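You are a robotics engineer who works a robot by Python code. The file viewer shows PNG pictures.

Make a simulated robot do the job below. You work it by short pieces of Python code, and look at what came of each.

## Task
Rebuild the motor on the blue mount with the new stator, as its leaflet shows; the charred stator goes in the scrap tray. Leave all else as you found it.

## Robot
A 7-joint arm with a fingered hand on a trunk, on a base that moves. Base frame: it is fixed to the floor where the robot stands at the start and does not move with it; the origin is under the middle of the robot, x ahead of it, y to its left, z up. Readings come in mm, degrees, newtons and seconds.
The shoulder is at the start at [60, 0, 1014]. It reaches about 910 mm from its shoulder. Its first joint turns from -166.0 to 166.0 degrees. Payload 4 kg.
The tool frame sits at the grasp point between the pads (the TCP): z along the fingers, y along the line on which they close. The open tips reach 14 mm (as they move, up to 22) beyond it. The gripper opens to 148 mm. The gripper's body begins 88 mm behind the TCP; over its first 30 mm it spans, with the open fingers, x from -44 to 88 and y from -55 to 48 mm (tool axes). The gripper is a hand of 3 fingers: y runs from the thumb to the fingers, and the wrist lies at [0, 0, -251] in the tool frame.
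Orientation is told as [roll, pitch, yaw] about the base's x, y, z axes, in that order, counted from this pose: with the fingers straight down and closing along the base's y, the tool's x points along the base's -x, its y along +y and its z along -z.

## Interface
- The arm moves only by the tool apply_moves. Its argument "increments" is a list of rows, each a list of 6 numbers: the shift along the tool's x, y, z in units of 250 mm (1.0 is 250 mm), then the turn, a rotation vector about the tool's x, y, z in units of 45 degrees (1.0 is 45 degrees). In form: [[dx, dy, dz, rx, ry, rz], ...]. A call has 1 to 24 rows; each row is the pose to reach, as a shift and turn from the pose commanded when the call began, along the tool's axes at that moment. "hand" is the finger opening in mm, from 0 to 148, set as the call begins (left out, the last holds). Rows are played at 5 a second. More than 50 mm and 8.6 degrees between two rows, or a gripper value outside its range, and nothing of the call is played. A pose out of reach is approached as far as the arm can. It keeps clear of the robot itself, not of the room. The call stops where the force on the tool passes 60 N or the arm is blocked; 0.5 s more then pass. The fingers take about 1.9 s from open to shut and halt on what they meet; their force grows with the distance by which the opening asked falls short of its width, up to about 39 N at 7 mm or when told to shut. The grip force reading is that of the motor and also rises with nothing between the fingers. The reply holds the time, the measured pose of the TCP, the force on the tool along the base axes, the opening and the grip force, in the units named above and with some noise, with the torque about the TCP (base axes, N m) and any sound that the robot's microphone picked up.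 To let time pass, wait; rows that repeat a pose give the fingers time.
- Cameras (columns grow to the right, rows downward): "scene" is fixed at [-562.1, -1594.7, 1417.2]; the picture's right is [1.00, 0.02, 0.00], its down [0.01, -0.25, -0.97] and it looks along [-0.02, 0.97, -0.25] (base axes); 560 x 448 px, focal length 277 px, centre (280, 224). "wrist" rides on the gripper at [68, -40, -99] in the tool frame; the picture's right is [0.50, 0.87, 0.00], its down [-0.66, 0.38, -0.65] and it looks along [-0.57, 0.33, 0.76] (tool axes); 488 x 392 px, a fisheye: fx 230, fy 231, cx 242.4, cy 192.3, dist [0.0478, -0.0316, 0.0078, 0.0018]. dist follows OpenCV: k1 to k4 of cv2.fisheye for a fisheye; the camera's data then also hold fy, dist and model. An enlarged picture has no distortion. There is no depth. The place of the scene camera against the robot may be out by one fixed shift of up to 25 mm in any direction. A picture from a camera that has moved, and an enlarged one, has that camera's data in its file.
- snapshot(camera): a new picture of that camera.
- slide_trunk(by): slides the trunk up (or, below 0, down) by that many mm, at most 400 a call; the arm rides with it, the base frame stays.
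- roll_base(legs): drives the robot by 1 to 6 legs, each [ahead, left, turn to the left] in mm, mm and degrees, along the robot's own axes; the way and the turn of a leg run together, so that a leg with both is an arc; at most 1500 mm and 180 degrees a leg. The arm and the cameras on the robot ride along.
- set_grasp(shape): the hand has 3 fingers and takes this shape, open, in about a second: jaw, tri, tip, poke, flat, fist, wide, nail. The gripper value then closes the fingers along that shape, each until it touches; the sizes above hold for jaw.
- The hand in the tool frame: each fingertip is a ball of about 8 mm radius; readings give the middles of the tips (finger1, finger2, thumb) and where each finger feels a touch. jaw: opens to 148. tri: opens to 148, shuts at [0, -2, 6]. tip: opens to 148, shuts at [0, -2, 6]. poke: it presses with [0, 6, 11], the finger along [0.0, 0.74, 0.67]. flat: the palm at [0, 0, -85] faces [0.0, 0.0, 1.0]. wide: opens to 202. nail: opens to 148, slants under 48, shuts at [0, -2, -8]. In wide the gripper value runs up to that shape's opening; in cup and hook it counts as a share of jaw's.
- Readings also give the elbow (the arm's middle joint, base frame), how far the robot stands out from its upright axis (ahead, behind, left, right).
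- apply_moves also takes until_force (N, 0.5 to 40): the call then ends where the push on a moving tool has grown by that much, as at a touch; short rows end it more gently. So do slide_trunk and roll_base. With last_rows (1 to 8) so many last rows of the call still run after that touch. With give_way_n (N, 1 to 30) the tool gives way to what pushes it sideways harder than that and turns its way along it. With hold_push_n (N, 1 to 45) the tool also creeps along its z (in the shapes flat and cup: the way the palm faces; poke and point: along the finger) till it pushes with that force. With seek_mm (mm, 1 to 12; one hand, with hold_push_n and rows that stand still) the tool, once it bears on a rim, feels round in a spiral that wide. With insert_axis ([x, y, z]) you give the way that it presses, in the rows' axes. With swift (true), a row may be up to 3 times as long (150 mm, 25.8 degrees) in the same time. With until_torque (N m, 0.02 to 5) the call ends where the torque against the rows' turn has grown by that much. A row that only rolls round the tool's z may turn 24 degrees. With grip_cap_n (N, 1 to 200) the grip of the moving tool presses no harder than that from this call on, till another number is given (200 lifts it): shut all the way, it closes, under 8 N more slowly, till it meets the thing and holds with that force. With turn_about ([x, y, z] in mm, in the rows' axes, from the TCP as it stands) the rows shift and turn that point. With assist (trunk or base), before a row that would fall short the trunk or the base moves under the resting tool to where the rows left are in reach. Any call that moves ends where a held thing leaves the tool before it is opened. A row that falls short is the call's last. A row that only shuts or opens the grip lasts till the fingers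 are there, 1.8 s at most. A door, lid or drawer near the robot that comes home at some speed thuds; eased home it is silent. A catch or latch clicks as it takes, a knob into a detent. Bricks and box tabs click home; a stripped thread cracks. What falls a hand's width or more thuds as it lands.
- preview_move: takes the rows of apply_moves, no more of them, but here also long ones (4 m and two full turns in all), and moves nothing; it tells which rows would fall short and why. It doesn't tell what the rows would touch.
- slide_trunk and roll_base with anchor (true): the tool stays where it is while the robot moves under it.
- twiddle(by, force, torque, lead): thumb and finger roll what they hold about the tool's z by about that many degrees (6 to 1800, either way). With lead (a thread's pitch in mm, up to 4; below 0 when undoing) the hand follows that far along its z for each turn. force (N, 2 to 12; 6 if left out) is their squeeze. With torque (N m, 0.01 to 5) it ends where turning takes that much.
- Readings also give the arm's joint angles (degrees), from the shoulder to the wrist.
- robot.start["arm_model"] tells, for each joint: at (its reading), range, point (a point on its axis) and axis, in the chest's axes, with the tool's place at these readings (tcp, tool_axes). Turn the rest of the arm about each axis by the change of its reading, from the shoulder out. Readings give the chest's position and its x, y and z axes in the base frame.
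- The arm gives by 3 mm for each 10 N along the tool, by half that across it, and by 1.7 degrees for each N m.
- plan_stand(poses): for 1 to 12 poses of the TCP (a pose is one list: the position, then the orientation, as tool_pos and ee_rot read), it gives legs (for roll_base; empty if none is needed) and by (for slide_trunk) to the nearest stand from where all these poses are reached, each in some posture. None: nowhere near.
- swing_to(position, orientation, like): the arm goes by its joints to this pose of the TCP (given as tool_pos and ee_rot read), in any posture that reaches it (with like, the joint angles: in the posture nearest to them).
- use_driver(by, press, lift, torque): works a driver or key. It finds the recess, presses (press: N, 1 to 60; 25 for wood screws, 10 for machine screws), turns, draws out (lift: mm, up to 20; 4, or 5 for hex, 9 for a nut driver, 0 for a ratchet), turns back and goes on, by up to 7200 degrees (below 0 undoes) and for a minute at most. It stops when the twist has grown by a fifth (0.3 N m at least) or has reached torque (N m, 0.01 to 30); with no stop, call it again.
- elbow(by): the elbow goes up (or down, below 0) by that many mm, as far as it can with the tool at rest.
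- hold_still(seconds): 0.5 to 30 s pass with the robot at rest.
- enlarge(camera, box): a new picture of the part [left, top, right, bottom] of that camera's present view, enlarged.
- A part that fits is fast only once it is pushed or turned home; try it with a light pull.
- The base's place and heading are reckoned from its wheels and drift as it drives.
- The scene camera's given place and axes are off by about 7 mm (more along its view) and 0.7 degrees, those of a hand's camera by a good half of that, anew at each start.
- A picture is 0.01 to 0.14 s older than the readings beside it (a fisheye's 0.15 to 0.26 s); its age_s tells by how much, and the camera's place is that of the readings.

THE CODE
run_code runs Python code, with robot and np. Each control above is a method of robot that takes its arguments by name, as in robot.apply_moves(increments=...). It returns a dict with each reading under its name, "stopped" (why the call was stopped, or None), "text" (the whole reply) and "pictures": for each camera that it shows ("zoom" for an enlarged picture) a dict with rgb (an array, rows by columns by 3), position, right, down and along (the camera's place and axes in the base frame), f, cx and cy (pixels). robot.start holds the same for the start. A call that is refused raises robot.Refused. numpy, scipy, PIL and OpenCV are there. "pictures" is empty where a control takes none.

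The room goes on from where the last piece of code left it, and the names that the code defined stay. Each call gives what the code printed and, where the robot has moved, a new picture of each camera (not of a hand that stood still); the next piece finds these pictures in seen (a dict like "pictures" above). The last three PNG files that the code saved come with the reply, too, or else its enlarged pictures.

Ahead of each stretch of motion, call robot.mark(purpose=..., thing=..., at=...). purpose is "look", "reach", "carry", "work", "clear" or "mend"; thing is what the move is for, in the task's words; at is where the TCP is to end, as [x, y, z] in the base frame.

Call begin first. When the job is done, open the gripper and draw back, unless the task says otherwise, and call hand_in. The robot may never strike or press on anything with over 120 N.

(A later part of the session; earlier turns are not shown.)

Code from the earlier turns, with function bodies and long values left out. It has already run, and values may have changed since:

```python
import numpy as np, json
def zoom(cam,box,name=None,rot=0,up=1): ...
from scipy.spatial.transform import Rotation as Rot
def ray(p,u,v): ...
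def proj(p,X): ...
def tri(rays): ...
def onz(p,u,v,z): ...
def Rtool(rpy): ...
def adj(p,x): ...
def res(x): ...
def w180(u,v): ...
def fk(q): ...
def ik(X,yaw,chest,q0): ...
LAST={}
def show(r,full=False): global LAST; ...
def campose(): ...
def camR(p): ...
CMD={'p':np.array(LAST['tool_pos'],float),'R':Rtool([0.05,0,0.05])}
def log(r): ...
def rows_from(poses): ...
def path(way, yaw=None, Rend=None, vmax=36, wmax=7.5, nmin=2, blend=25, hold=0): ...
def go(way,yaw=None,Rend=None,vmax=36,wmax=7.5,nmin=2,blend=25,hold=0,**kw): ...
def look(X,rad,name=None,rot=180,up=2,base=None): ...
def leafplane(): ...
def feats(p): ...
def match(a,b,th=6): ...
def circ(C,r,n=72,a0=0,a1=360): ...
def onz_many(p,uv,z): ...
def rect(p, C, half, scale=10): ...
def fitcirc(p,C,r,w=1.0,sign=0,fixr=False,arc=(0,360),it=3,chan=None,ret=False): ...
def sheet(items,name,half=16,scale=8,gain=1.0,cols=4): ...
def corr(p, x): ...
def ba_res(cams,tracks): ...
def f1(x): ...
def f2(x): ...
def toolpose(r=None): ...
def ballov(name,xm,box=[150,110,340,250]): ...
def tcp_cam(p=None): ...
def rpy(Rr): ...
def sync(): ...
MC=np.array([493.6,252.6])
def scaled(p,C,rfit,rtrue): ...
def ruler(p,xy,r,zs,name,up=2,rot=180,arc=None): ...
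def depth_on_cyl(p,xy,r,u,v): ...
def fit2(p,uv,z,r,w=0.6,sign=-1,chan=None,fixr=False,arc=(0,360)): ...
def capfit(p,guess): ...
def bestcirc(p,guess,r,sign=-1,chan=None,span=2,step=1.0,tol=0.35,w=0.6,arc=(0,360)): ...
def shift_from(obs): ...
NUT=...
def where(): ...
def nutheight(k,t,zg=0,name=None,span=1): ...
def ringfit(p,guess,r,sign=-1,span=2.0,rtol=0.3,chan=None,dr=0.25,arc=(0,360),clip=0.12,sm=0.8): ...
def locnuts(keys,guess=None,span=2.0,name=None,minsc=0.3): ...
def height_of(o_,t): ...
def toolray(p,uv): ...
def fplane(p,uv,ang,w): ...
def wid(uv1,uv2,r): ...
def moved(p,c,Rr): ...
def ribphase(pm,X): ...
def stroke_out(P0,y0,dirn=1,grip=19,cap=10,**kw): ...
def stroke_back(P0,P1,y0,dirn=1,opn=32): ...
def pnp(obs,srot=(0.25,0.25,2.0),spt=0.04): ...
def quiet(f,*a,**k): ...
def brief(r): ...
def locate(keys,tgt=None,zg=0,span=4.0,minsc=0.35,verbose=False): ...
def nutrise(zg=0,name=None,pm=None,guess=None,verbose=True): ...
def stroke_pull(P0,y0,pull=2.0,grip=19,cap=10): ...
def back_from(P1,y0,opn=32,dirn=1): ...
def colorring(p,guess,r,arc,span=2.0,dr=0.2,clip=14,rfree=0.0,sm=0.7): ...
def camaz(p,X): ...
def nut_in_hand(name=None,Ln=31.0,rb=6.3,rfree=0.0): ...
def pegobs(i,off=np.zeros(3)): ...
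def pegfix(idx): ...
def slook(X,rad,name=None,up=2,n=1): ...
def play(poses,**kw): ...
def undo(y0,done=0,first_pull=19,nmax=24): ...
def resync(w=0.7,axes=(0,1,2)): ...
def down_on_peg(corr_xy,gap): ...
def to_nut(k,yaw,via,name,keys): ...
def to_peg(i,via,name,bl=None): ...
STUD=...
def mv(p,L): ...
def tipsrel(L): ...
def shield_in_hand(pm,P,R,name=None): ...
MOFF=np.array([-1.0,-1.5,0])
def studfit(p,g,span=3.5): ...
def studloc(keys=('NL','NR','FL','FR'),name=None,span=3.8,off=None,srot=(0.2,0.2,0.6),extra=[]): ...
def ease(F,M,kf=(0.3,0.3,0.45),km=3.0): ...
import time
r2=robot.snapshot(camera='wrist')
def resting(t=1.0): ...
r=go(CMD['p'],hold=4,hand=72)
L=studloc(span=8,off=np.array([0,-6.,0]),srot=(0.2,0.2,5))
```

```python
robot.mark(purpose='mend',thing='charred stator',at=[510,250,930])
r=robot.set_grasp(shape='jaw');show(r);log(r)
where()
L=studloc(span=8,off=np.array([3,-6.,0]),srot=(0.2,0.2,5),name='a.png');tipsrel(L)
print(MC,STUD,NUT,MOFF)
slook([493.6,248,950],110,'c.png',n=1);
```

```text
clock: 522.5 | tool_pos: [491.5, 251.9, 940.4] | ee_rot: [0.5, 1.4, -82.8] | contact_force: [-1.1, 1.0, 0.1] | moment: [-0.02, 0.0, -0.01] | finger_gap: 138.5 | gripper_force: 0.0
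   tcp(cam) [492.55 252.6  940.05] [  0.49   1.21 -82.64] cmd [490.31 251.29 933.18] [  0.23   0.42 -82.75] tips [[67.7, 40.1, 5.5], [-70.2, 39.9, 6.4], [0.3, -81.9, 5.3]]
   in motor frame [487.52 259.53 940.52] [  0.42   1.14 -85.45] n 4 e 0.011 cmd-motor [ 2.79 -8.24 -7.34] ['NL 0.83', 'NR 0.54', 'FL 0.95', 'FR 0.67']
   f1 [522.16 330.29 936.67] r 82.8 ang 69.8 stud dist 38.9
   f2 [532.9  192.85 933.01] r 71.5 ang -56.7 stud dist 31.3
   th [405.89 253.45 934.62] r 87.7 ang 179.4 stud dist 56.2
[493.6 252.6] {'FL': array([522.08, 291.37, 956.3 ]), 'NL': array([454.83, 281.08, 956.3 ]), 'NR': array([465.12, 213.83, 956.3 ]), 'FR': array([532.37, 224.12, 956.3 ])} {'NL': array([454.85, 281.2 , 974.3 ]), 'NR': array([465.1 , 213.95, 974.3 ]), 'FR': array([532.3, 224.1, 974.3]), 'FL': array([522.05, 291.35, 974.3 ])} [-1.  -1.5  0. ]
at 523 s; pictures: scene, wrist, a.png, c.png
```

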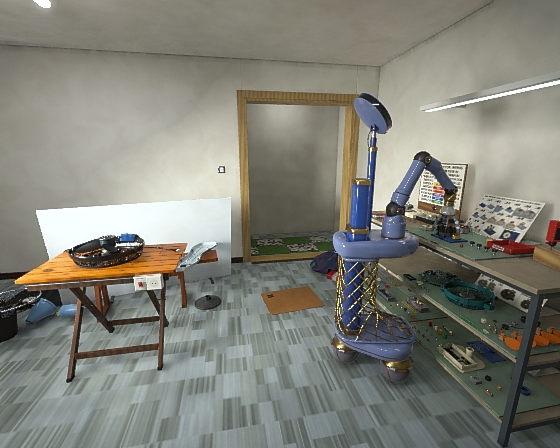

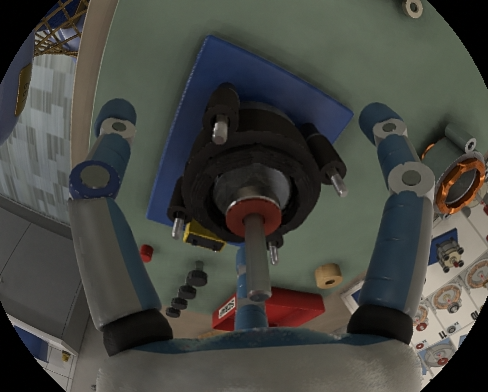

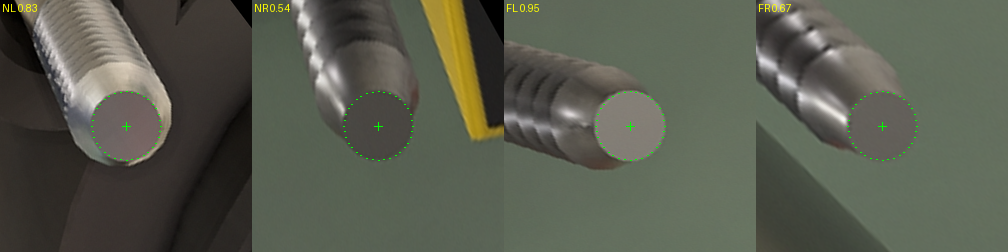

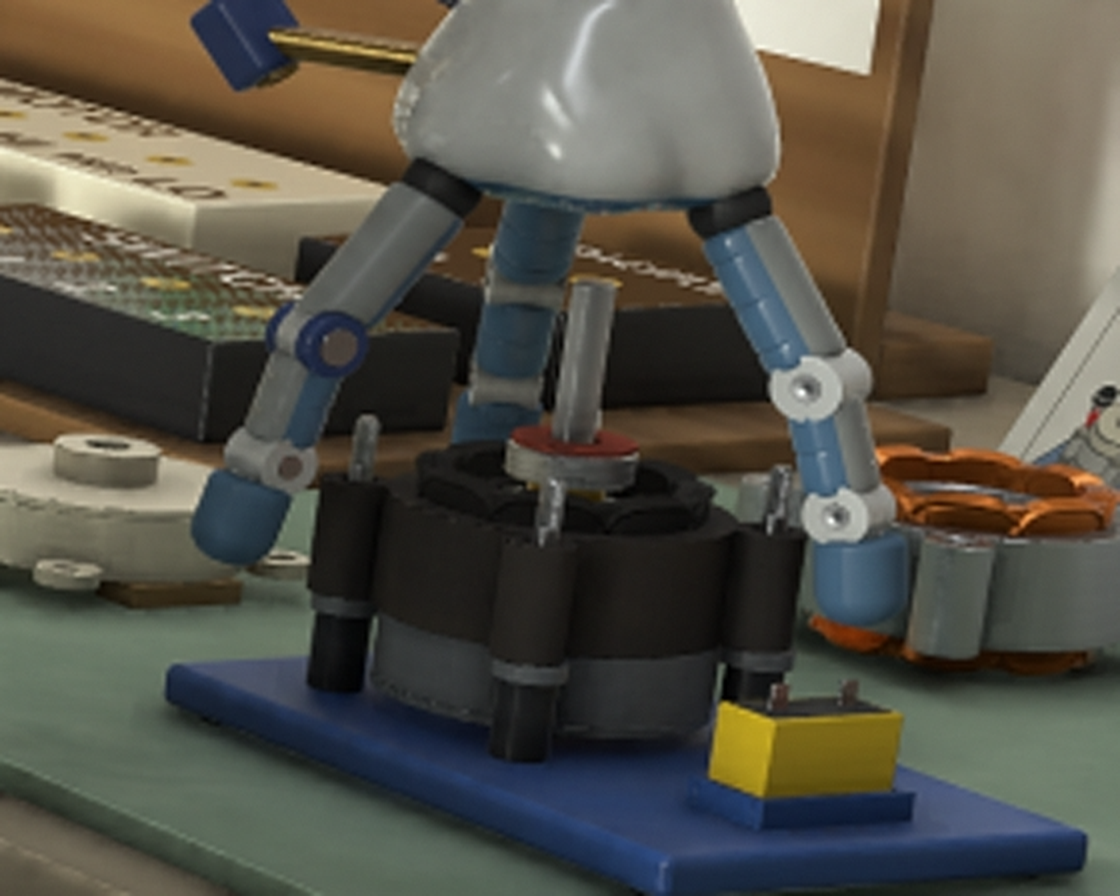

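```python
MANG=[8.7]
def rebase(L,std=np.array([2.2,-1.75]),dy0=0.25):
    # carry the motor's coordinates along with the mount
    P,R=tcp_cam()
    th=rpy(R)[2]-rpy(L['R'])[2]-dy0
    Rz=Rot.from_euler('z',th,degrees=True).as_matrix()
    Pw=np.r_[P[:2]-std,0];Pm=np.r_[L['P'][:2],0]
    f=lambda X:Rz@(np.array(X,float)-Pm)+Pw
    MC[:]=f([*MC,0])[:2]
    for D in (STUD,NUT):
        for k in D: D[k]=f(D[k])
    MANG[0]+=th
    print('rebased',th,MC,MANG)
MC=np.array(MC,float)
rebase(L)
L=studloc();tipsrel(L)
def udir(a): return np.array([np.cos(np.radians(a)),np.sin(np.radians(a)),0])
G=np.r_[MC,0]+12.5*udir(MANG[0]);PSI=MANG[0]-90
tgt=G+np.array([0.3,-1.2,931])
r=go(tgt,yaw=PSI+0.3,vmax=6,hold=2,hand=124)
where();L=studloc(name='a.png');tipsrel(L);print('want',G,PSI)
slook([493.6,248,950],110,'c.png',n=1);
```

```text
rebased 2.561933230908508 [496.73 247.7 ] [np.float64(11.261933230908507)]
   in motor frame [490.39 254.32 940.5 ] [  0.4    1.14 -82.9 ] n 4 e 0.017 cmd-motor [-0.09 -3.03 -7.31] ['NL 0.80', 'NR 0.78', 'FL 0.96', 'FR 0.68']
   f1 [521.84 326.56 936.63] r 82.8 ang 72.3 stud dist 38.9
   f2 [538.69 189.73 932.97] r 71.6 ang -54.1 stud dist 31.3
   th [409.11 244.62 934.64] r 87.7 ang -178.0 stud dist 56.2
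clock: 524.5 | tool_pos: [509.6, 248.6, 930.2] | ee_rot: [-0.4, -0.4, -78.4] | contact_force: [0.1, -0.6, 0.1] | mean force: [-0.09, 0.02, 0.02] | moment: [0.02, -0.01, 0.02] | finger_gap: 123.0 | gripper_force: 0.0
   tcp(cam) [511.02 249.38 929.76] [ -0.29  -0.47 -78.36] cmd [509.29 248.94 931.  ] [  0.     0.   -78.44] tips [[59.8, 35.0, 5.7], [-60.3, 35.7, 7.1], [0.1, -69.9, 6.0]]
   in motor frame [507.91 251.69 931.03] [ -0.41  -0.52 -78.5 ] n 4 e 0.01 cmd-motor [ 1.38 -2.75 -0.03] ['NL 0.51', 'NR 0.78', 'FL 0.91', 'FR 0.44']
   f1 [530.25 317.21 924.53] r 77.2 ang 64.3 stud dist 30.3
   f2 [554.88 199.65 924.22] r 75.4 ang -39.6 stud dist 28.0
   th [439.37 237.79 925.53] r 58.2 ang -170.2 stud dist 40.5
want [508.99 250.14   0.  ] -78.73806676909149
at 524 s; pictures: scene, wrist, a.png, c.png
```

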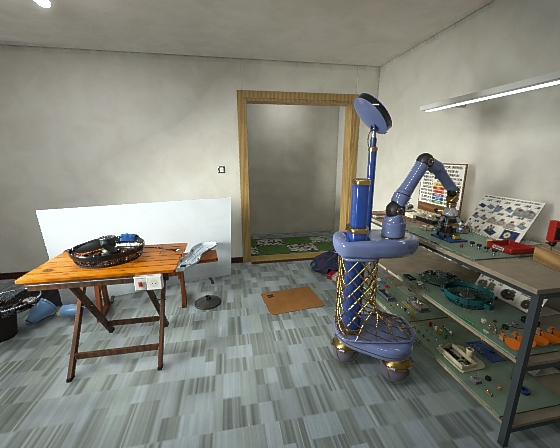

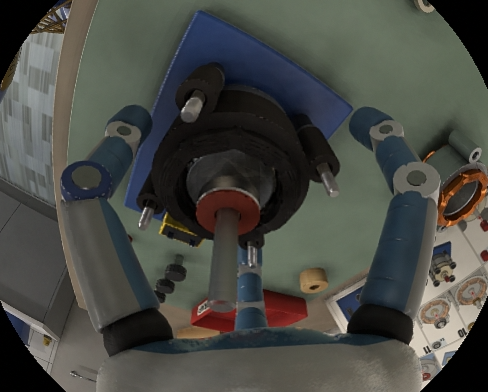

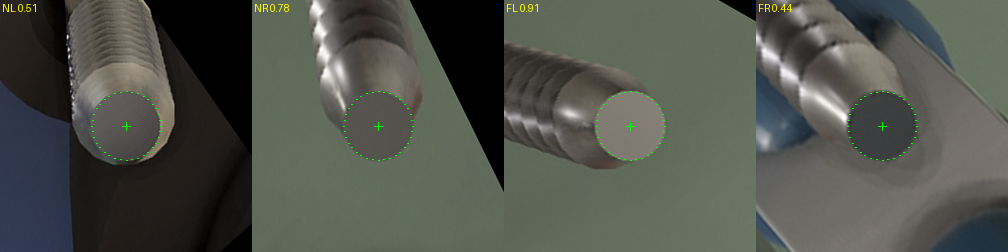

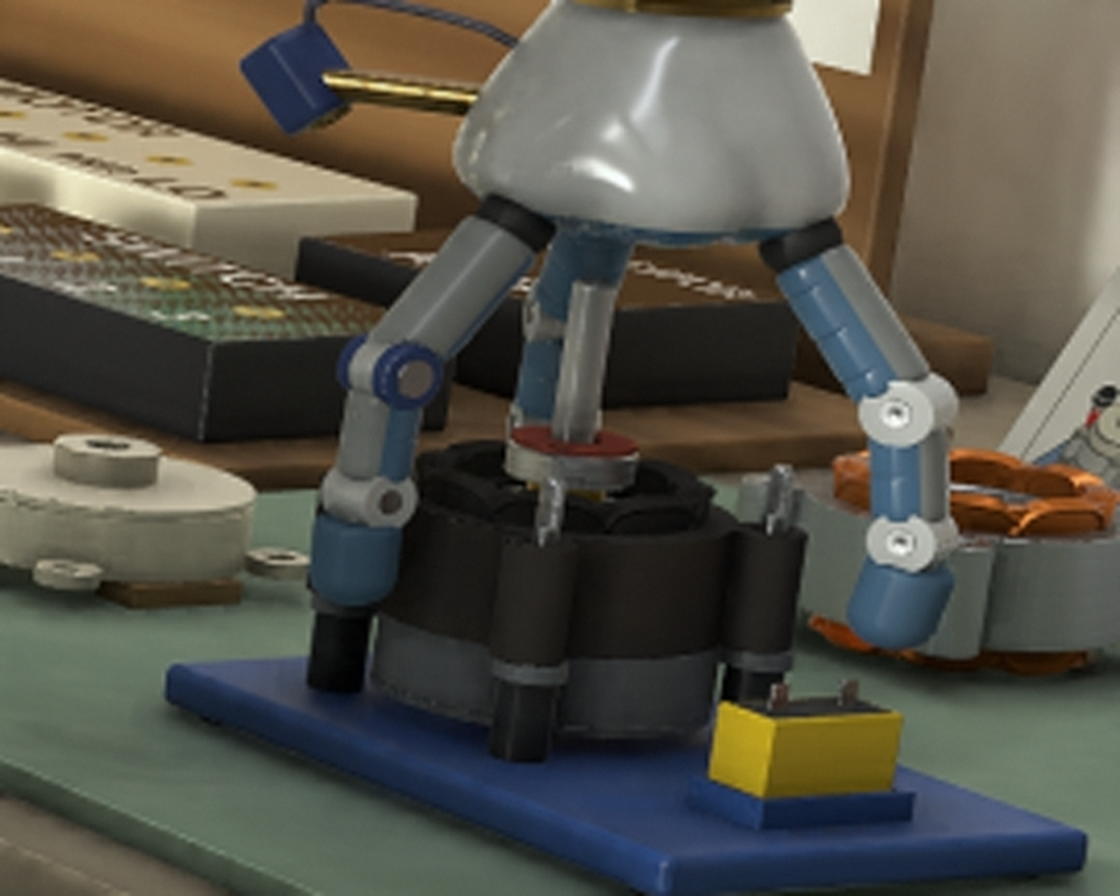

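```python
CMD['R']=Rtool([-0.33,-0.42,-78.44])
r=go(CMD['p']+[0.4,-0.8,0],yaw=-78.65,hold=6,hand=84,grip_cap_n=6)
where();L=studloc(name='a.png');tipsrel(L)
def touchrel(L):
    for t_ in LAST.get('touch') or []:
        if t_ is None or len(t_)<3: print('   touch none');continue
        X=L['P']+L['R']@np.array(t_,float);d=X[:2]-MC
        print('   touch',X,'r %.1f'%np.linalg.norm(d),'stud dist %.1f'%min(np.linalg.norm(X[:2]-s_[:2]) for s_ in STUD.values()))
touchrel(L)
slook([493.6,248,950],110,'c.png',n=1);
resting()
```

```text
clock: 526.5 | tool_pos: [510.4, 247.6, 933.3] | ee_rot: [-0.1, 0.0, -77.9] | contact_force: [-1.4, -3.5, 7.9] | mean force: [0.62, -6.22, 3.66] | moment: [0.08, 0.05, 0.3] | finger_gap: 89.2 | gripper_force: 6.2
   tcp(cam) [510.29 247.58 932.45] [ -0.11  -0.02 -77.94] cmd [509.69 248.14 931.  ] [  0.     0.   -78.65] tips [[50.0, 26.0, 5.9], [-42.2, 22.4, 5.2], [0.3, -55.0, 5.1]]
   in motor frame [510.23 244.99 930.29] [ -0.11  -0.02 -77.94] n 1 e 0.0 cmd-motor [-0.54  3.15  0.71] ['NL -0.13', 'NR 0.19', 'FL 0.94', 'FR 0.07']
   f1 [525.2  299.31 924.32] r 58.9 ang 61.1 stud dist 11.7
   f2 [540.94 208.4  925.06] r 59.2 ang -41.6 stud dist 13.3
   th [456.37 233.79 925.29] r 42.7 ang -161.0 stud dist 29.4
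at 527 s; pictures: scene, wrist, a.png, c.png
```

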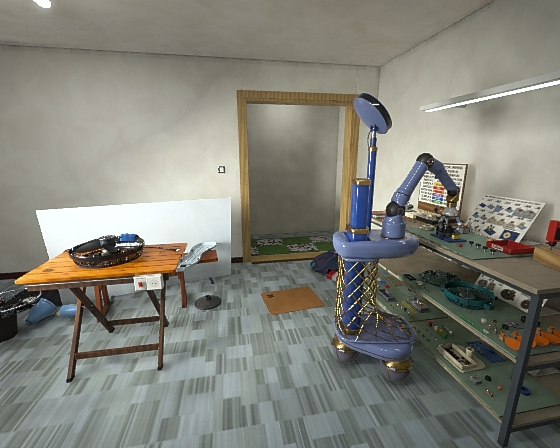

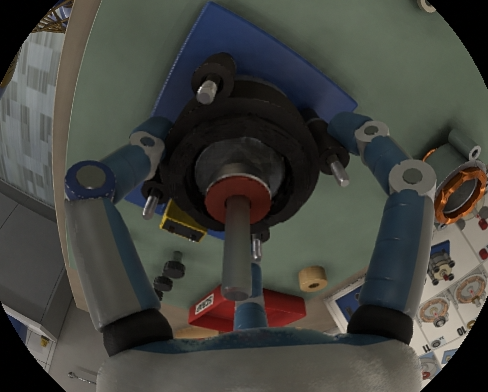

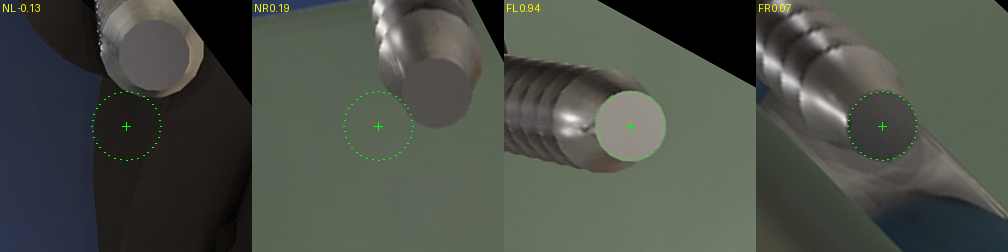

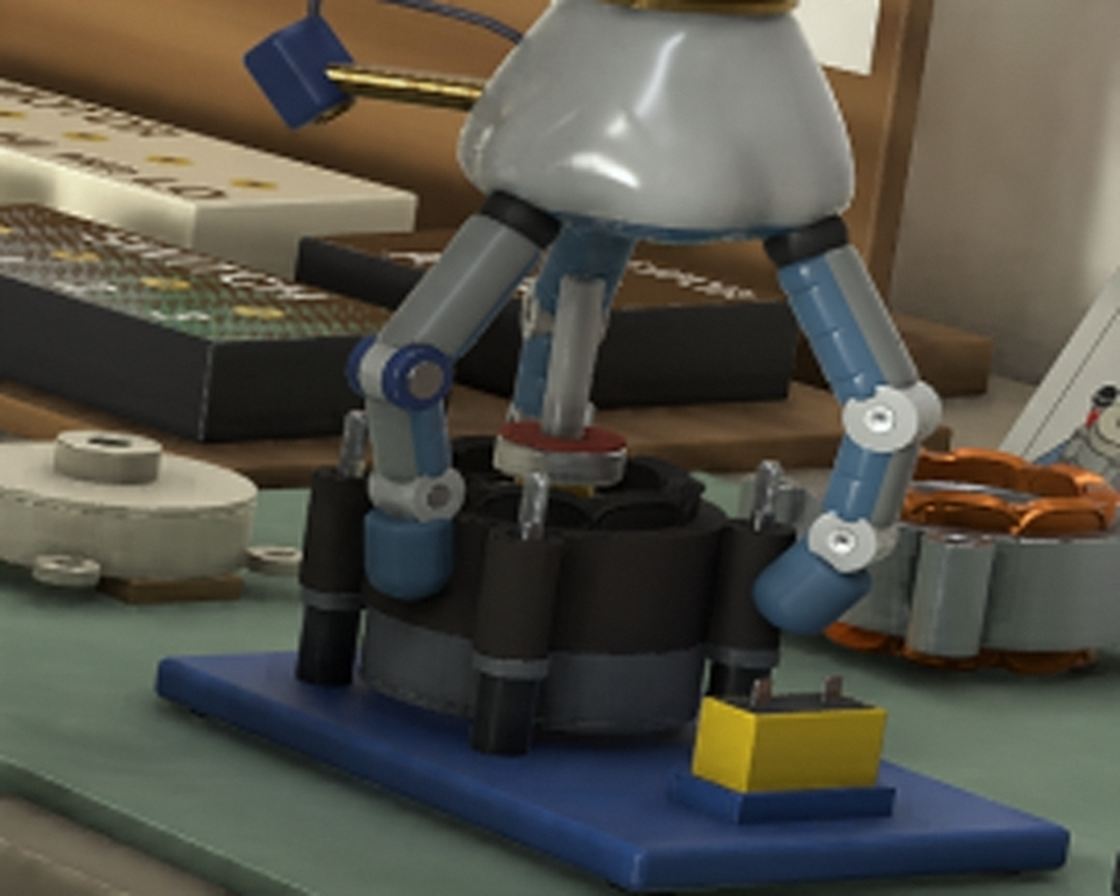

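```python
L=studloc(span=8,srot=(0.2,0.2,5));rebase(L);L=studloc();tipsrel(L)
r=go(CMD['p']+[0,-1.2,1.5],yaw=-78.0,hold=4)
where();L=studloc(span=5);tipsrel(L);touchrel(L)
zoom('wrist',[295,100,395,200],'a.png',rot=180,up=2)
resting()
```

```text
in motor frame [508.38 245.14 933.06] [ -0.18  -0.08 -76.84] n 3 e 0.01 cmd-motor [ 1.31  3.   -2.06] ['NL 0.74', 'NR 0.77', 'FL 0.95', 'FR 0.38']
rebased -1.3504912066075008 [496.51 252.16] [np.float64(9.911442024301007)]
   in motor frame [508.1  249.3  932.99] [ -0.23  -0.09 -78.17] n 4 e 0.017 cmd-motor [ 1.59 -1.16 -1.99] ['NL 0.75', 'NR 0.70', 'FL 0.94', 'FR 0.68']
   f1 [523.28 303.56 926.91] r 58.0 ang 62.5 stud dist 12.1
   f2 [538.65 212.58 927.77] r 57.8 ang -43.2 stud dist 12.3
   th [454.19 238.31 928.11] r 44.5 ang -161.9 stud dist 29.4
clock: 528.2 | tool_pos: [509.5, 246.8, 931.8] | ee_rot: [0.5, -0.2, -76.9] | contact_force: [-4.9, -0.3, 1.8] | mean force: [-7.33, -0.67, 2.34] | moment: [-0.05, -0.33, 0.57] | finger_gap: 83.7 | gripper_force: 0.9
   tcp(cam) [510.77 246.68 932.53] [  0.66  -0.23 -76.81] cmd [509.69 246.94 932.5 ] [  0.   0. -78.] tips [[42.6, 23.8, 5.8], [-44.9, 24.2, 5.7], [-0.1, -49.7, 6.0]]
Traceback (most recent call last):
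  File "code108", line 3, in <module>
    where();L=studloc(span=5);tipsrel(L);touchrel(L)
              ~~~~~~~^^^^^^^^
  File "code76", line 21, in studloc
    c,Rr,e=pnp(obs,srot=srot,spt=0.08);p0=obs[0][0]
           ~~~^^^^^^^^^^^^^^^^^^^^^^^^
  File "code43", line 3, in pnp
    p0=obs[0][0];o=p0['position'];D=[(C-o)/np.linalg.norm(C-o) for _,C,_ in obs]
       ~~~^^^
IndexError: list index out of range
at 530 s; pictures: scene, wrist, 1678_zoom.png, 1680_zoom.png, 1682_zoom.png
```

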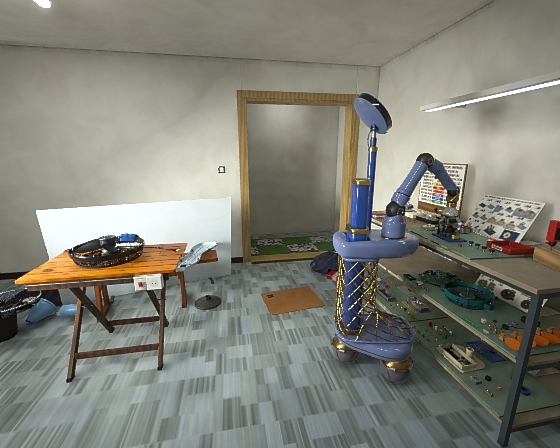

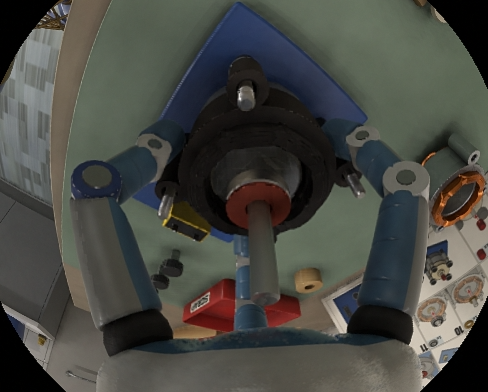

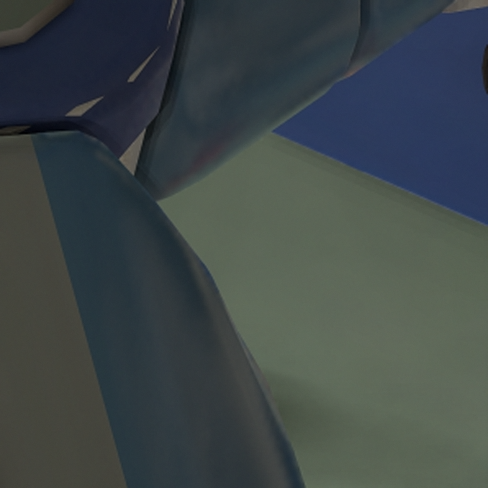

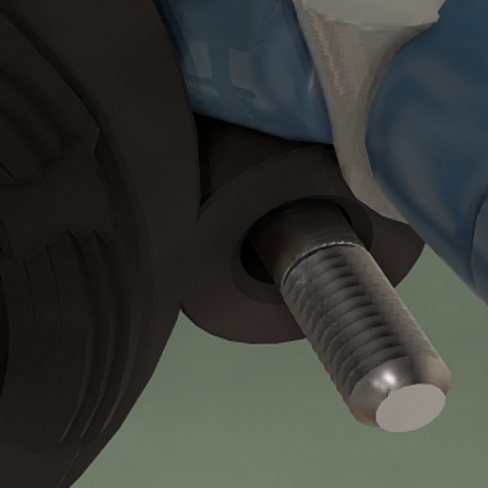

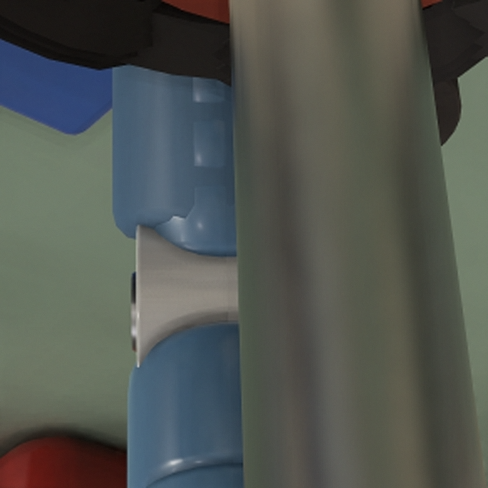

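```python
def reinit(px):
    p=campose()
    A=np.array([STUD[k][:2] for k in px]);B=np.array([onz(p,*px[k],956.3)[:2] for k in px])-MOFF[:2]
    a,b=A-A.mean(0),B-B.mean(0)
    th=np.arctan2((a[:,0]*b[:,1]-a[:,1]*b[:,0]).sum(),(a*b).sum());c,s=np.cos(th),np.sin(th);R2=np.array([[c,-s],[s,c]])
    f=lambda X:R2@(np.array(X[:2])-A.mean(0))+B.mean(0)
    MC[:]=f(MC)
    for D in (STUD,NUT):
        for k in D: D[k]=np.r_[f(D[k]),D[k][2]]
    MANG[0]+=np.degrees(th);print(MC,MANG)
reinit({'NL':(247,102),'NR':(163,214),'FL':(362,195)})
L=studloc(span=6,srot=(0.2,0.2,5));rebase(L);L=studloc(name='a.png');tipsrel(L)
print(LAST['text'])
slook([503.6,248,940],80,'c.png',n=2);
look([MC[0],MC[1],935],85,'b.png');
```

```text
[512.23 256.48] [np.float64(5.095232481779691)]
   in motor frame [514.65 249.19 932.47] [  0.29  -0.1  -77.87] n 2 e 0.0 cmd-motor [-4.95 -2.25  0.03] ['NL 0.29', 'NR 0.81', 'FL 0.94', 'FR 0.25']
rebased 0.14271962681807793 [505.21 254.17] [np.float64(5.237952108597769)]
   in motor frame [507.62 246.94 932.51] [  0.31  -0.08 -77.73] n 2 e 0.002 cmd-motor [ 2.07  0.   -0.01] ['NL 0.33', 'NR 0.79', 'FL 0.95', 'FR 0.12']
   f1 [521.85 293.62 926.78] r 42.8 ang 67.1 stud dist 14.3
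   f2 [540.84 208.21 927.  ] r 58.2 ang -52.2 stud dist 15.3
   th [459.11 236.27 926.24] r 49.4 ang -158.8 stud dist 24.5
clock: 528.2
tool_pos: [509.5, 246.8, 931.8]
ee_rot: [0.5, -0.2, -76.9]
contact_force: [-4.9, -0.3, 1.8]
mean force: [-7.33, -0.67, 2.34]
moment: [-0.05, -0.33, 0.57]
finger_gap: 83.7
gripper_force: 0.9
shape: jaw
fingertips: [[42.6, 23.8, 5.8], [-44.9, 24.2, 5.7], [-0.1, -49.7, 6.0]]
joint angles: [-13.0, 23.4, 5.1, 109.8, -3.1, 46.4, 6.9]
elbow: [260.6, 160.8, 1377.1]
joints allow a turn about the tool's z of: [220.0, -230.0]
trunk travel left (down, up): [-518.0, 72.0]
robot x, y, heading: [36.1, 116.8, 0.4]
stands out: [530.0, 328.0, 336.0, 301.0]
chest position: [38.5, 119.0, 1081.9]
chest axes: [[1.0, 0.0026, 0.0005], [-0.0026, 1.0, 0.0], [-0.0005, 0.0, 1.0]]
at 530 s; pictures: a.png, c.png, b.png
```

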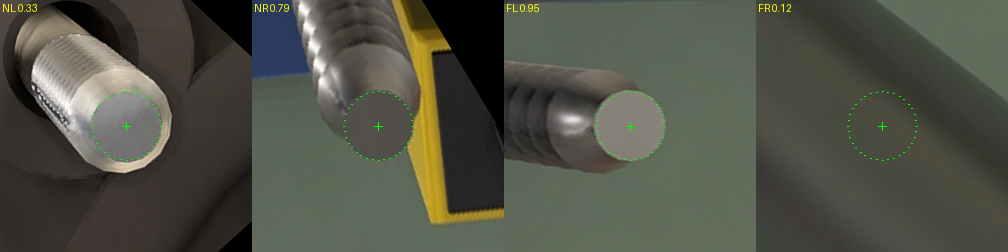

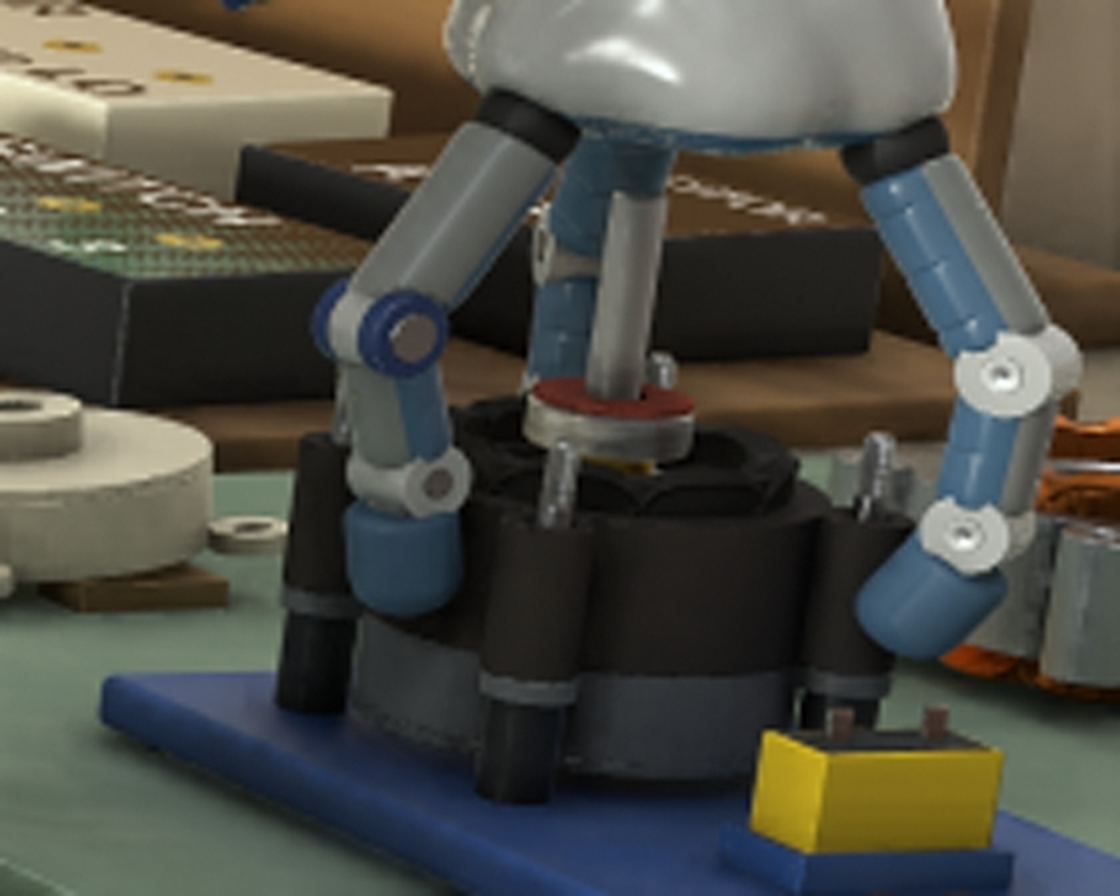

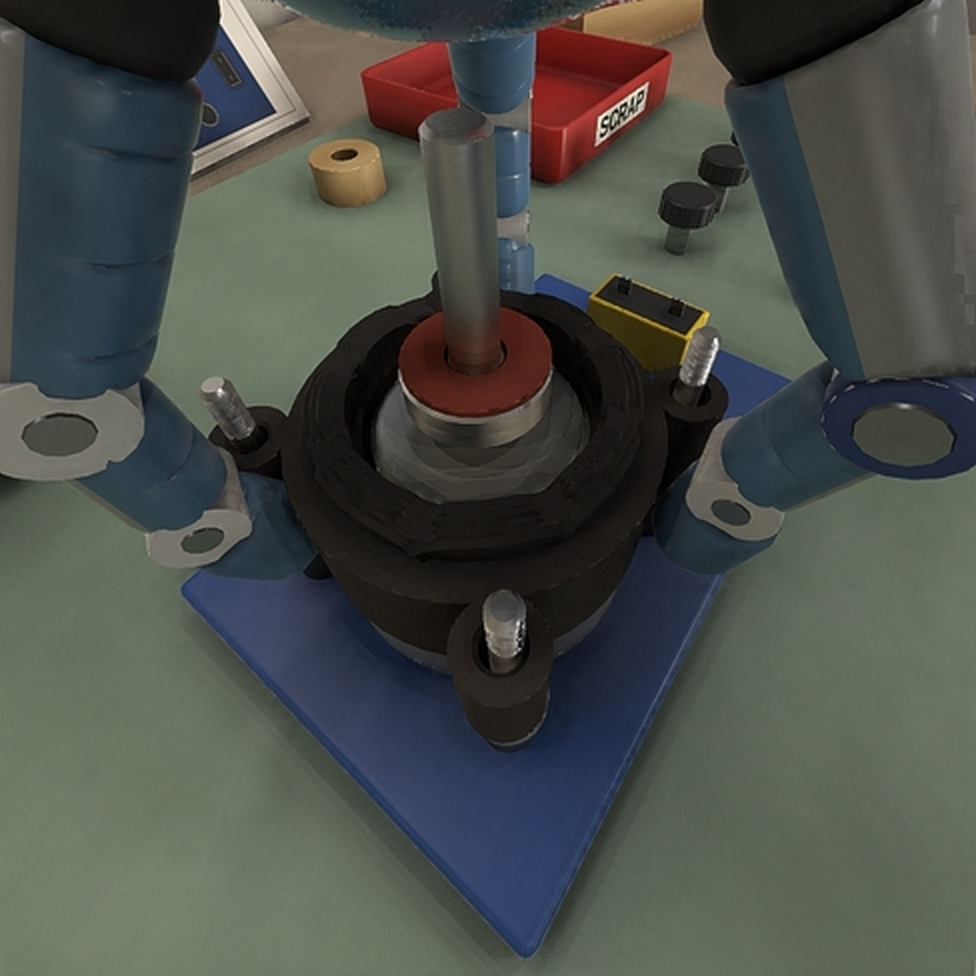

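```python
r=robot.hold_still(seconds=0.5);show(r,True);log(r)
L=studloc(span=5);tipsrel(L);touchrel(L);print(L['P'])
zoom('wrist',[300,95,380,175],'a.png',rot=180,up=2)
zoom('wrist',[130,95,210,175],'b.png',rot=180,up=2);
```

```text
clock: 530.4
tool_pos: [509.6, 245.9, 931.6]
ee_rot: [0.2, -0.1, -77.4]
contact_force: [-0.7, -1.1, -1.3]
mean force: [-0.61, -0.92, 0.22]
moment: [-0.13, -0.01, 0.31]
finger_gap: 85.0
gripper_force: 0.1
shape: jaw
fingertips: [[44.5, 26.7, 5.8], [-44.7, 24.2, 6.3], [-0.1, -49.7, 6.0]]
joint angles: [-13.0, 23.7, 5.1, 109.4, -2.9, 46.8, 7.2]
elbow: [263.6, 160.8, 1376.6]
trunk travel left (down, up): [-518.0, 72.0]
robot x, y, heading: [36.0, 116.8, 0.4]
stands out: [532.0, 328.0, 336.0, 301.0]
chest position: [38.9, 119.0, 1082.0]
chest axes: [[1.0, 0.0027, 0.0001], [-0.0027, 1.0, 0.0], [-0.0001, 0.0, 1.0]]
   in motor frame [507.2  246.78 932.34] [  0.3   -0.05 -77.67] n 2 e 0.002 cmd-motor [2.49 0.16 0.16] ['NL 0.29', 'NR 0.81', 'FL 0.95', 'FR 0.13']
   f1 [523.81 295.96 926.64] r 45.7 ang 66.0 stud dist 13.1
   f2 [540.42 208.28 926.2 ] r 57.8 ang -52.5 stud dist 15.2
   th [458.7  236.07 926.08] r 49.9 ang -158.7 stud dist 24.6
[507.2  246.78 932.34]
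at 530 s; pictures: scene, wrist, a.png, b.png
```

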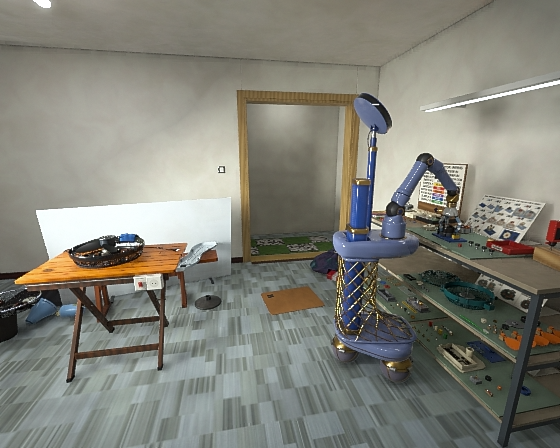

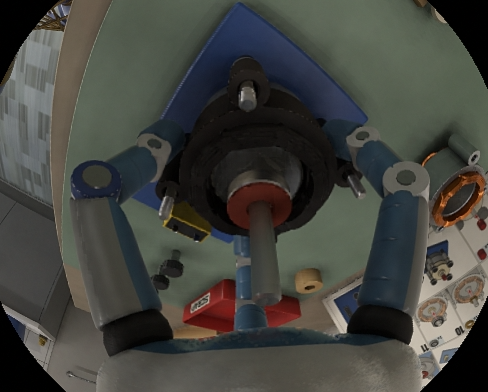

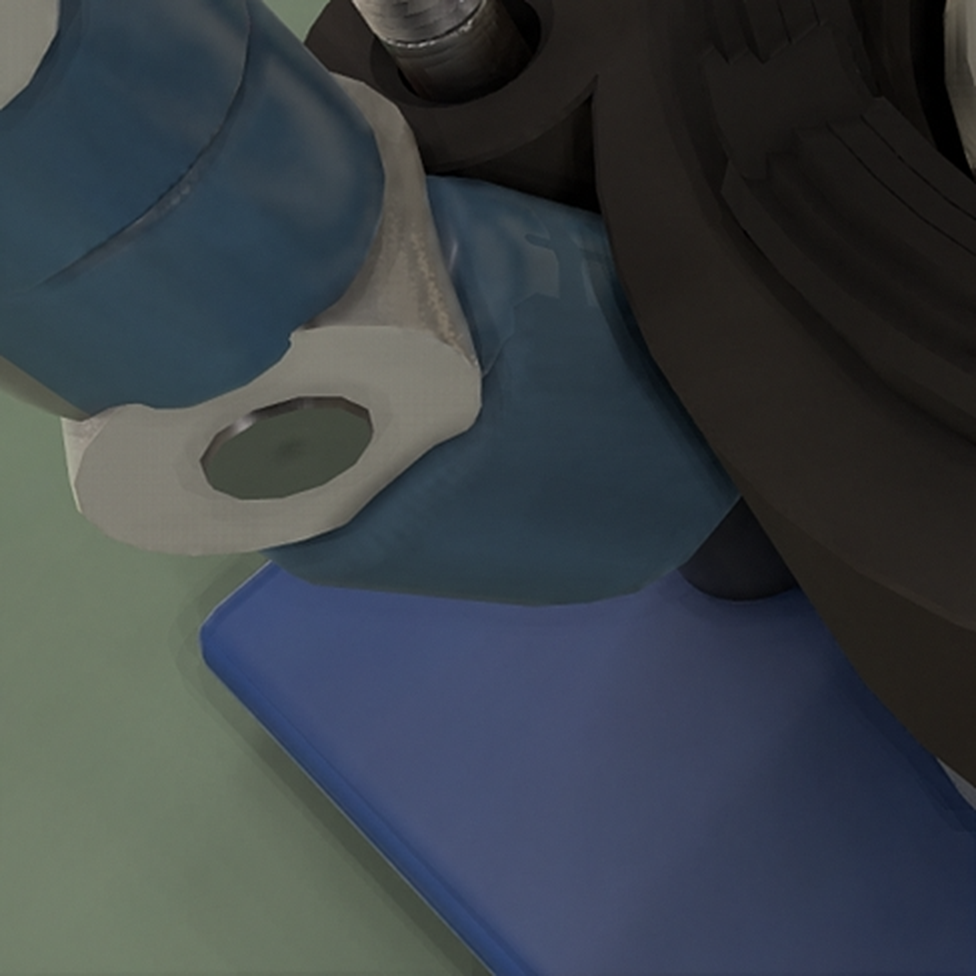

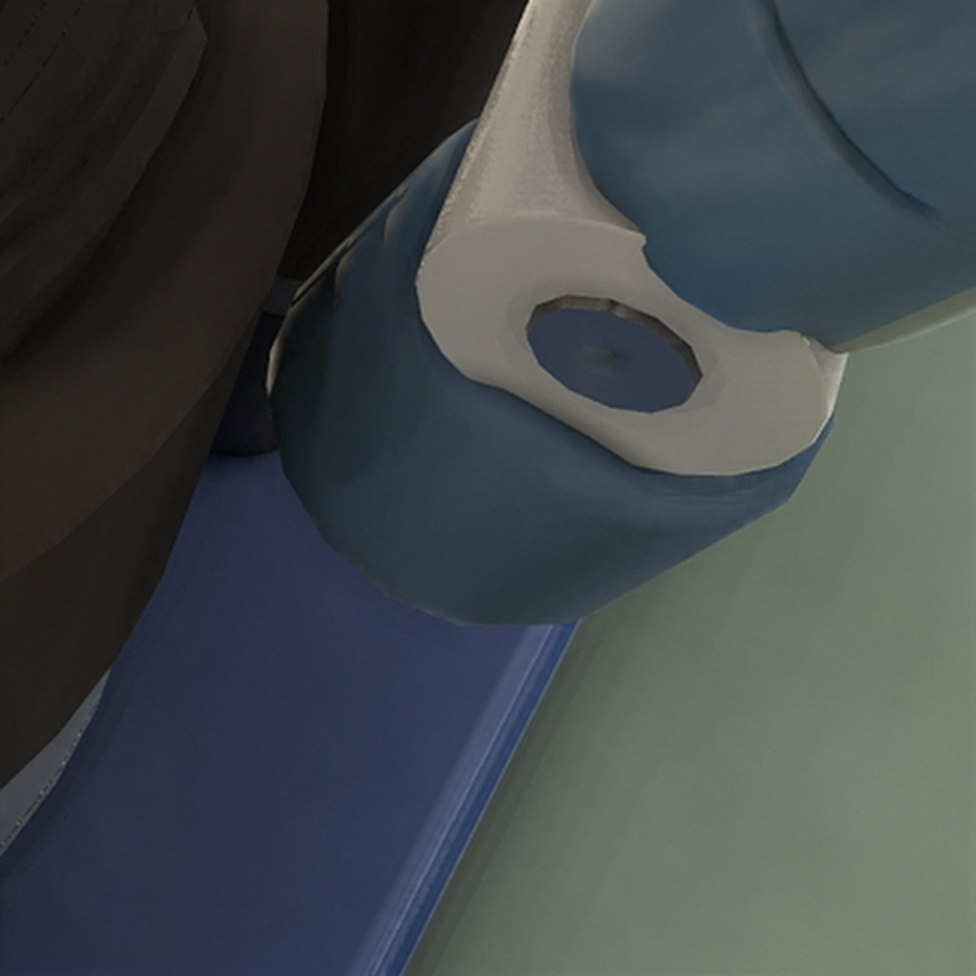

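```python
robot.mark(purpose='mend',thing='charred stator',at=[496,253,928])
G=np.r_[MC,0]-9.5*udir(MANG[0]);PSI=MANG[0]-90
tgt=G+np.array([0.8,-0.8,928])
P=[(CMD['p'].copy(),CMD['R'].copy())]*2+path([tgt],yaw=PSI+0.1,vmax=5,wmax=3,hold=2)
r=play(P,hand=104,grip_cap_n=200)
where();L=studloc(name='a.png',span=5);tipsrel(L);print('want',G,PSI)
def handrel(L):
    # true grip centre against the stator's axis, in tool axes
    d=L['R'].T@(np.r_[MC,L['P'][2]]-L['P'])-np.array([-0.87,0.5,0])
    print('   stator axis in tool x,y',d[:2],'yaw off',rpy(L['R'])[2]-(MANG[0]-90))
    return d
handrel(L);
```

```text
clock: 533.0 | tool_pos: [497.2, 251.5, 926.9] | ee_rot: [0.1, 0.0, -84.6] | contact_force: [-0.2, -0.1, -1.2] | mean force: [0.22, 0.18, -0.58] | moment: [0.04, -0.03, 0.01] | finger_gap: 101.5 | gripper_force: 0.0
   tcp(cam) [498.58 252.74 927.65] [  0.17  -0.12 -84.48] cmd [496.55 252.5  928.  ] [  0.     0.   -84.66] tips [[52.2, 29.9, 6.1], [-52.3, 30.4, 6.0], [0.7, -60.1, 6.3]]
   in motor frame [494.3  251.99 928.13] [  0.12  -0.26 -84.88] n 3 e 0.015 cmd-motor [ 2.24  0.51 -0.13] ['NL 0.87', 'NR 0.56', 'FL 0.94', 'FR 0.15']
   f1 [519.44 306.63 921.85] r 54.4 ang 74.8 stud dist 22.7
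   f2 [529.27 202.59 922.43] r 56.9 ang -65.0 stud dist 24.5
   th [434.4  247.29 921.7 ] r 71.1 ang -174.5 stud dist 50.1
want [495.75 253.3    0.  ] -84.76204789140223
   stator axis in tool x,y [ 2.07 10.55] yaw off -0.11464102226375417
at 533 s; pictures: scene, wrist, a.png
```

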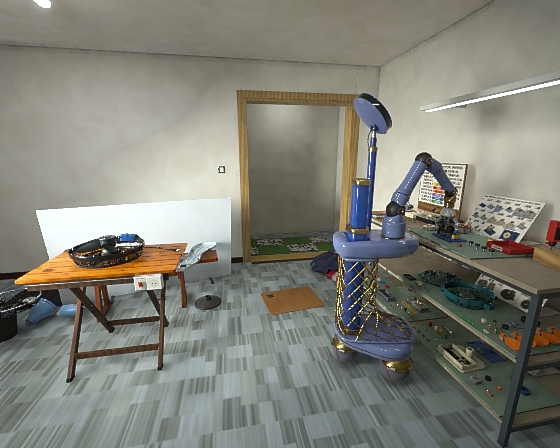

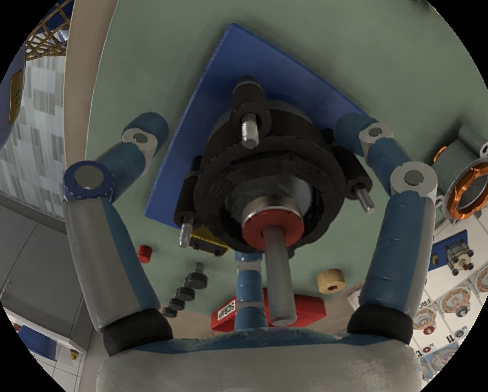

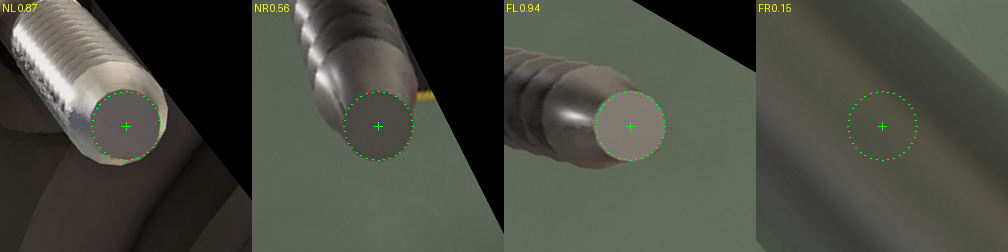

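```python
def tipr(): print('   tips r',[round(float(np.hypot(t[0],t[1])),1) for t in LAST['fingertips']],'z',[t[2] for t in LAST['fingertips']])
r=go(CMD['p']+CMD['R']@np.array([1.8,1.0,0]),hold=5,hand=84,grip_cap_n=3)
tipr();L=studloc(span=5);tipsrel(L);touchrel(L);handrel(L);where()
```

```text
clock: 534.6 | tool_pos: [498.2, 253.9, 927.5] | ee_rot: [0.2, 0.0, -84.5] | contact_force: [-1.3, -0.6, 1.9] | mean force: [0.45, -0.34, 1.22] | moment: [-0.01, -0.06, -0.01] | finger_gap: 84.9 | gripper_force: 0.0
   tips r [51.5, 52.0, 49.7] z [5.6, 6.5, 6.2]
   in motor frame [495.49 253.83 928.9 ] [  0.17  -0.25 -84.81] n 3 e 0.023 cmd-motor [ 1.88  0.56 -0.9 ] ['NL 0.87', 'NR 0.80', 'FL 0.91', 'FR 0.15']
   f1 [516.87 300.63 923.18] r 47.9 ang 75.9 stud dist 21.3
   f2 [525.01 211.   922.67] r 47.5 ang -65.4 stud dist 21.2
   th [446.03 249.21 922.55] r 59.4 ang -175.2 stud dist 42.1
   stator axis in tool x,y [0.33 9.21] yaw off -0.05048415075548007
   tcp(cam) [498.14 254.88 927.9 ] [  0.19  -0.06 -84.46] cmd [497.38 254.39 928.  ] [  0.     0.   -84.66] tips [[44.7, 25.5, 5.6], [-45.3, 25.5, 6.5], [-0.1, -49.7, 6.2]]
at 535 s; pictures: scene, wrist, 1743_zoom.png, 1745_zoom.png, 1747_zoom.png
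```

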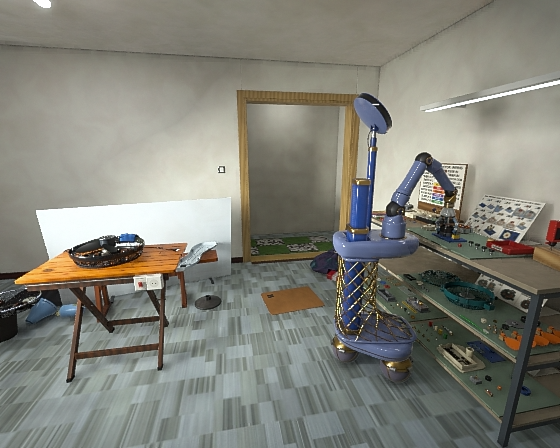

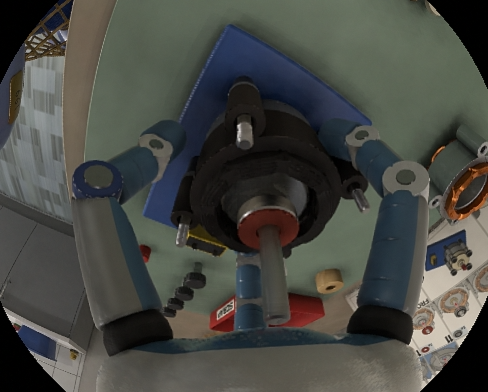

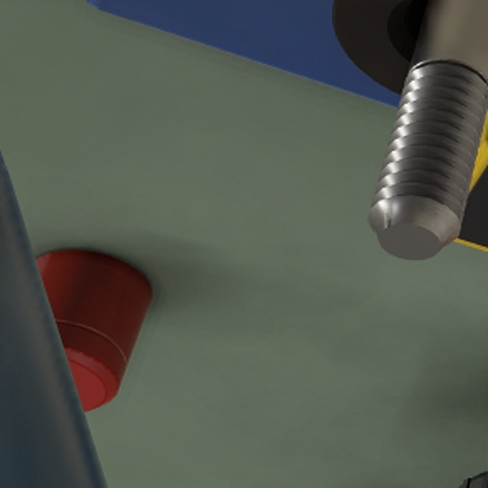

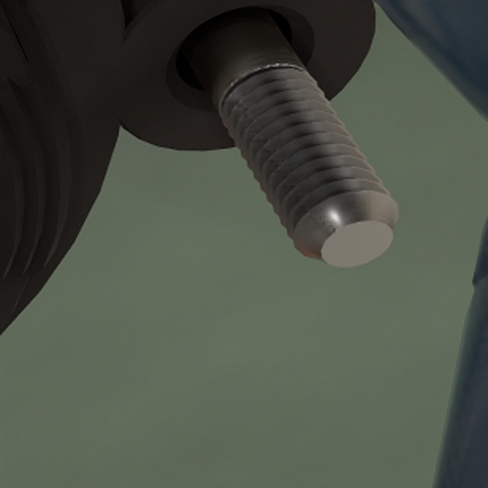

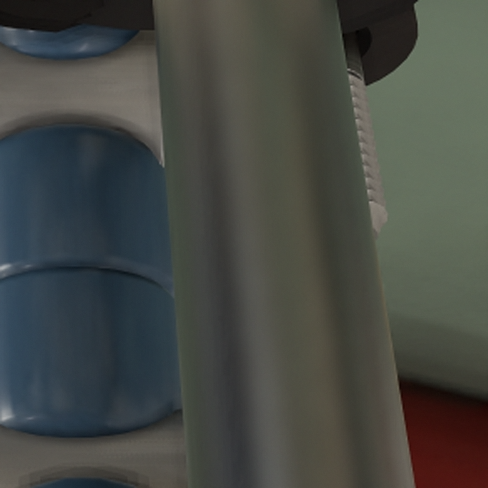

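```python
def state(span=5):
    tipr();L=studloc(span=span);tipsrel(L);touchrel(L);handrel(L);return L
r=go(CMD['p'],hold=7,hand=56,grip_cap_n=3)
L=state();where()
look([MC[0],MC[1],935],85,'b.png');
```

```text
clock: 537.0 | tool_pos: [497.1, 253.5, 929.0] | ee_rot: [0.3, 0.0, -84.4] | contact_force: [-1.6, -0.9, 4.8] | mean force: [-0.7, -1.21, 3.64] | moment: [0.03, -0.07, 0.08] | finger_gap: 70.5 | gripper_force: 3.2
   tips r [48.1, 47.3, 38.1] z [6.7, 6.1, 5.7]
   in motor frame [494.7  253.   929.76] [  0.33  -0.07 -84.48] n 2 e 0.001 cmd-motor [ 2.67  1.39 -1.76] ['NL 0.89', 'NR 0.80', 'FL 0.24', 'FR 0.26']
   f1 [511.38 298.1  923.12] r 44.4 ang 82.0 stud dist 25.6
   f2 [520.67 213.4  923.84] r 43.6 ang -69.2 stud dist 23.7
   th [456.79 249.63 923.84] r 48.6 ang -174.6 stud dist 36.9
   stator axis in tool x,y [ 1.03 10.07] yaw off 0.278517799122767
   tcp(cam) [498.45 253.42 930.02] [  0.33  -0.08 -84.39] cmd [497.38 254.39 928.  ] [  0.     0.   -84.66] tips [[43.3, 20.9, 6.7], [-41.9, 22.0, 6.1], [0.3, -38.1, 5.7]]
at 537 s; pictures: scene, wrist, b.png
```

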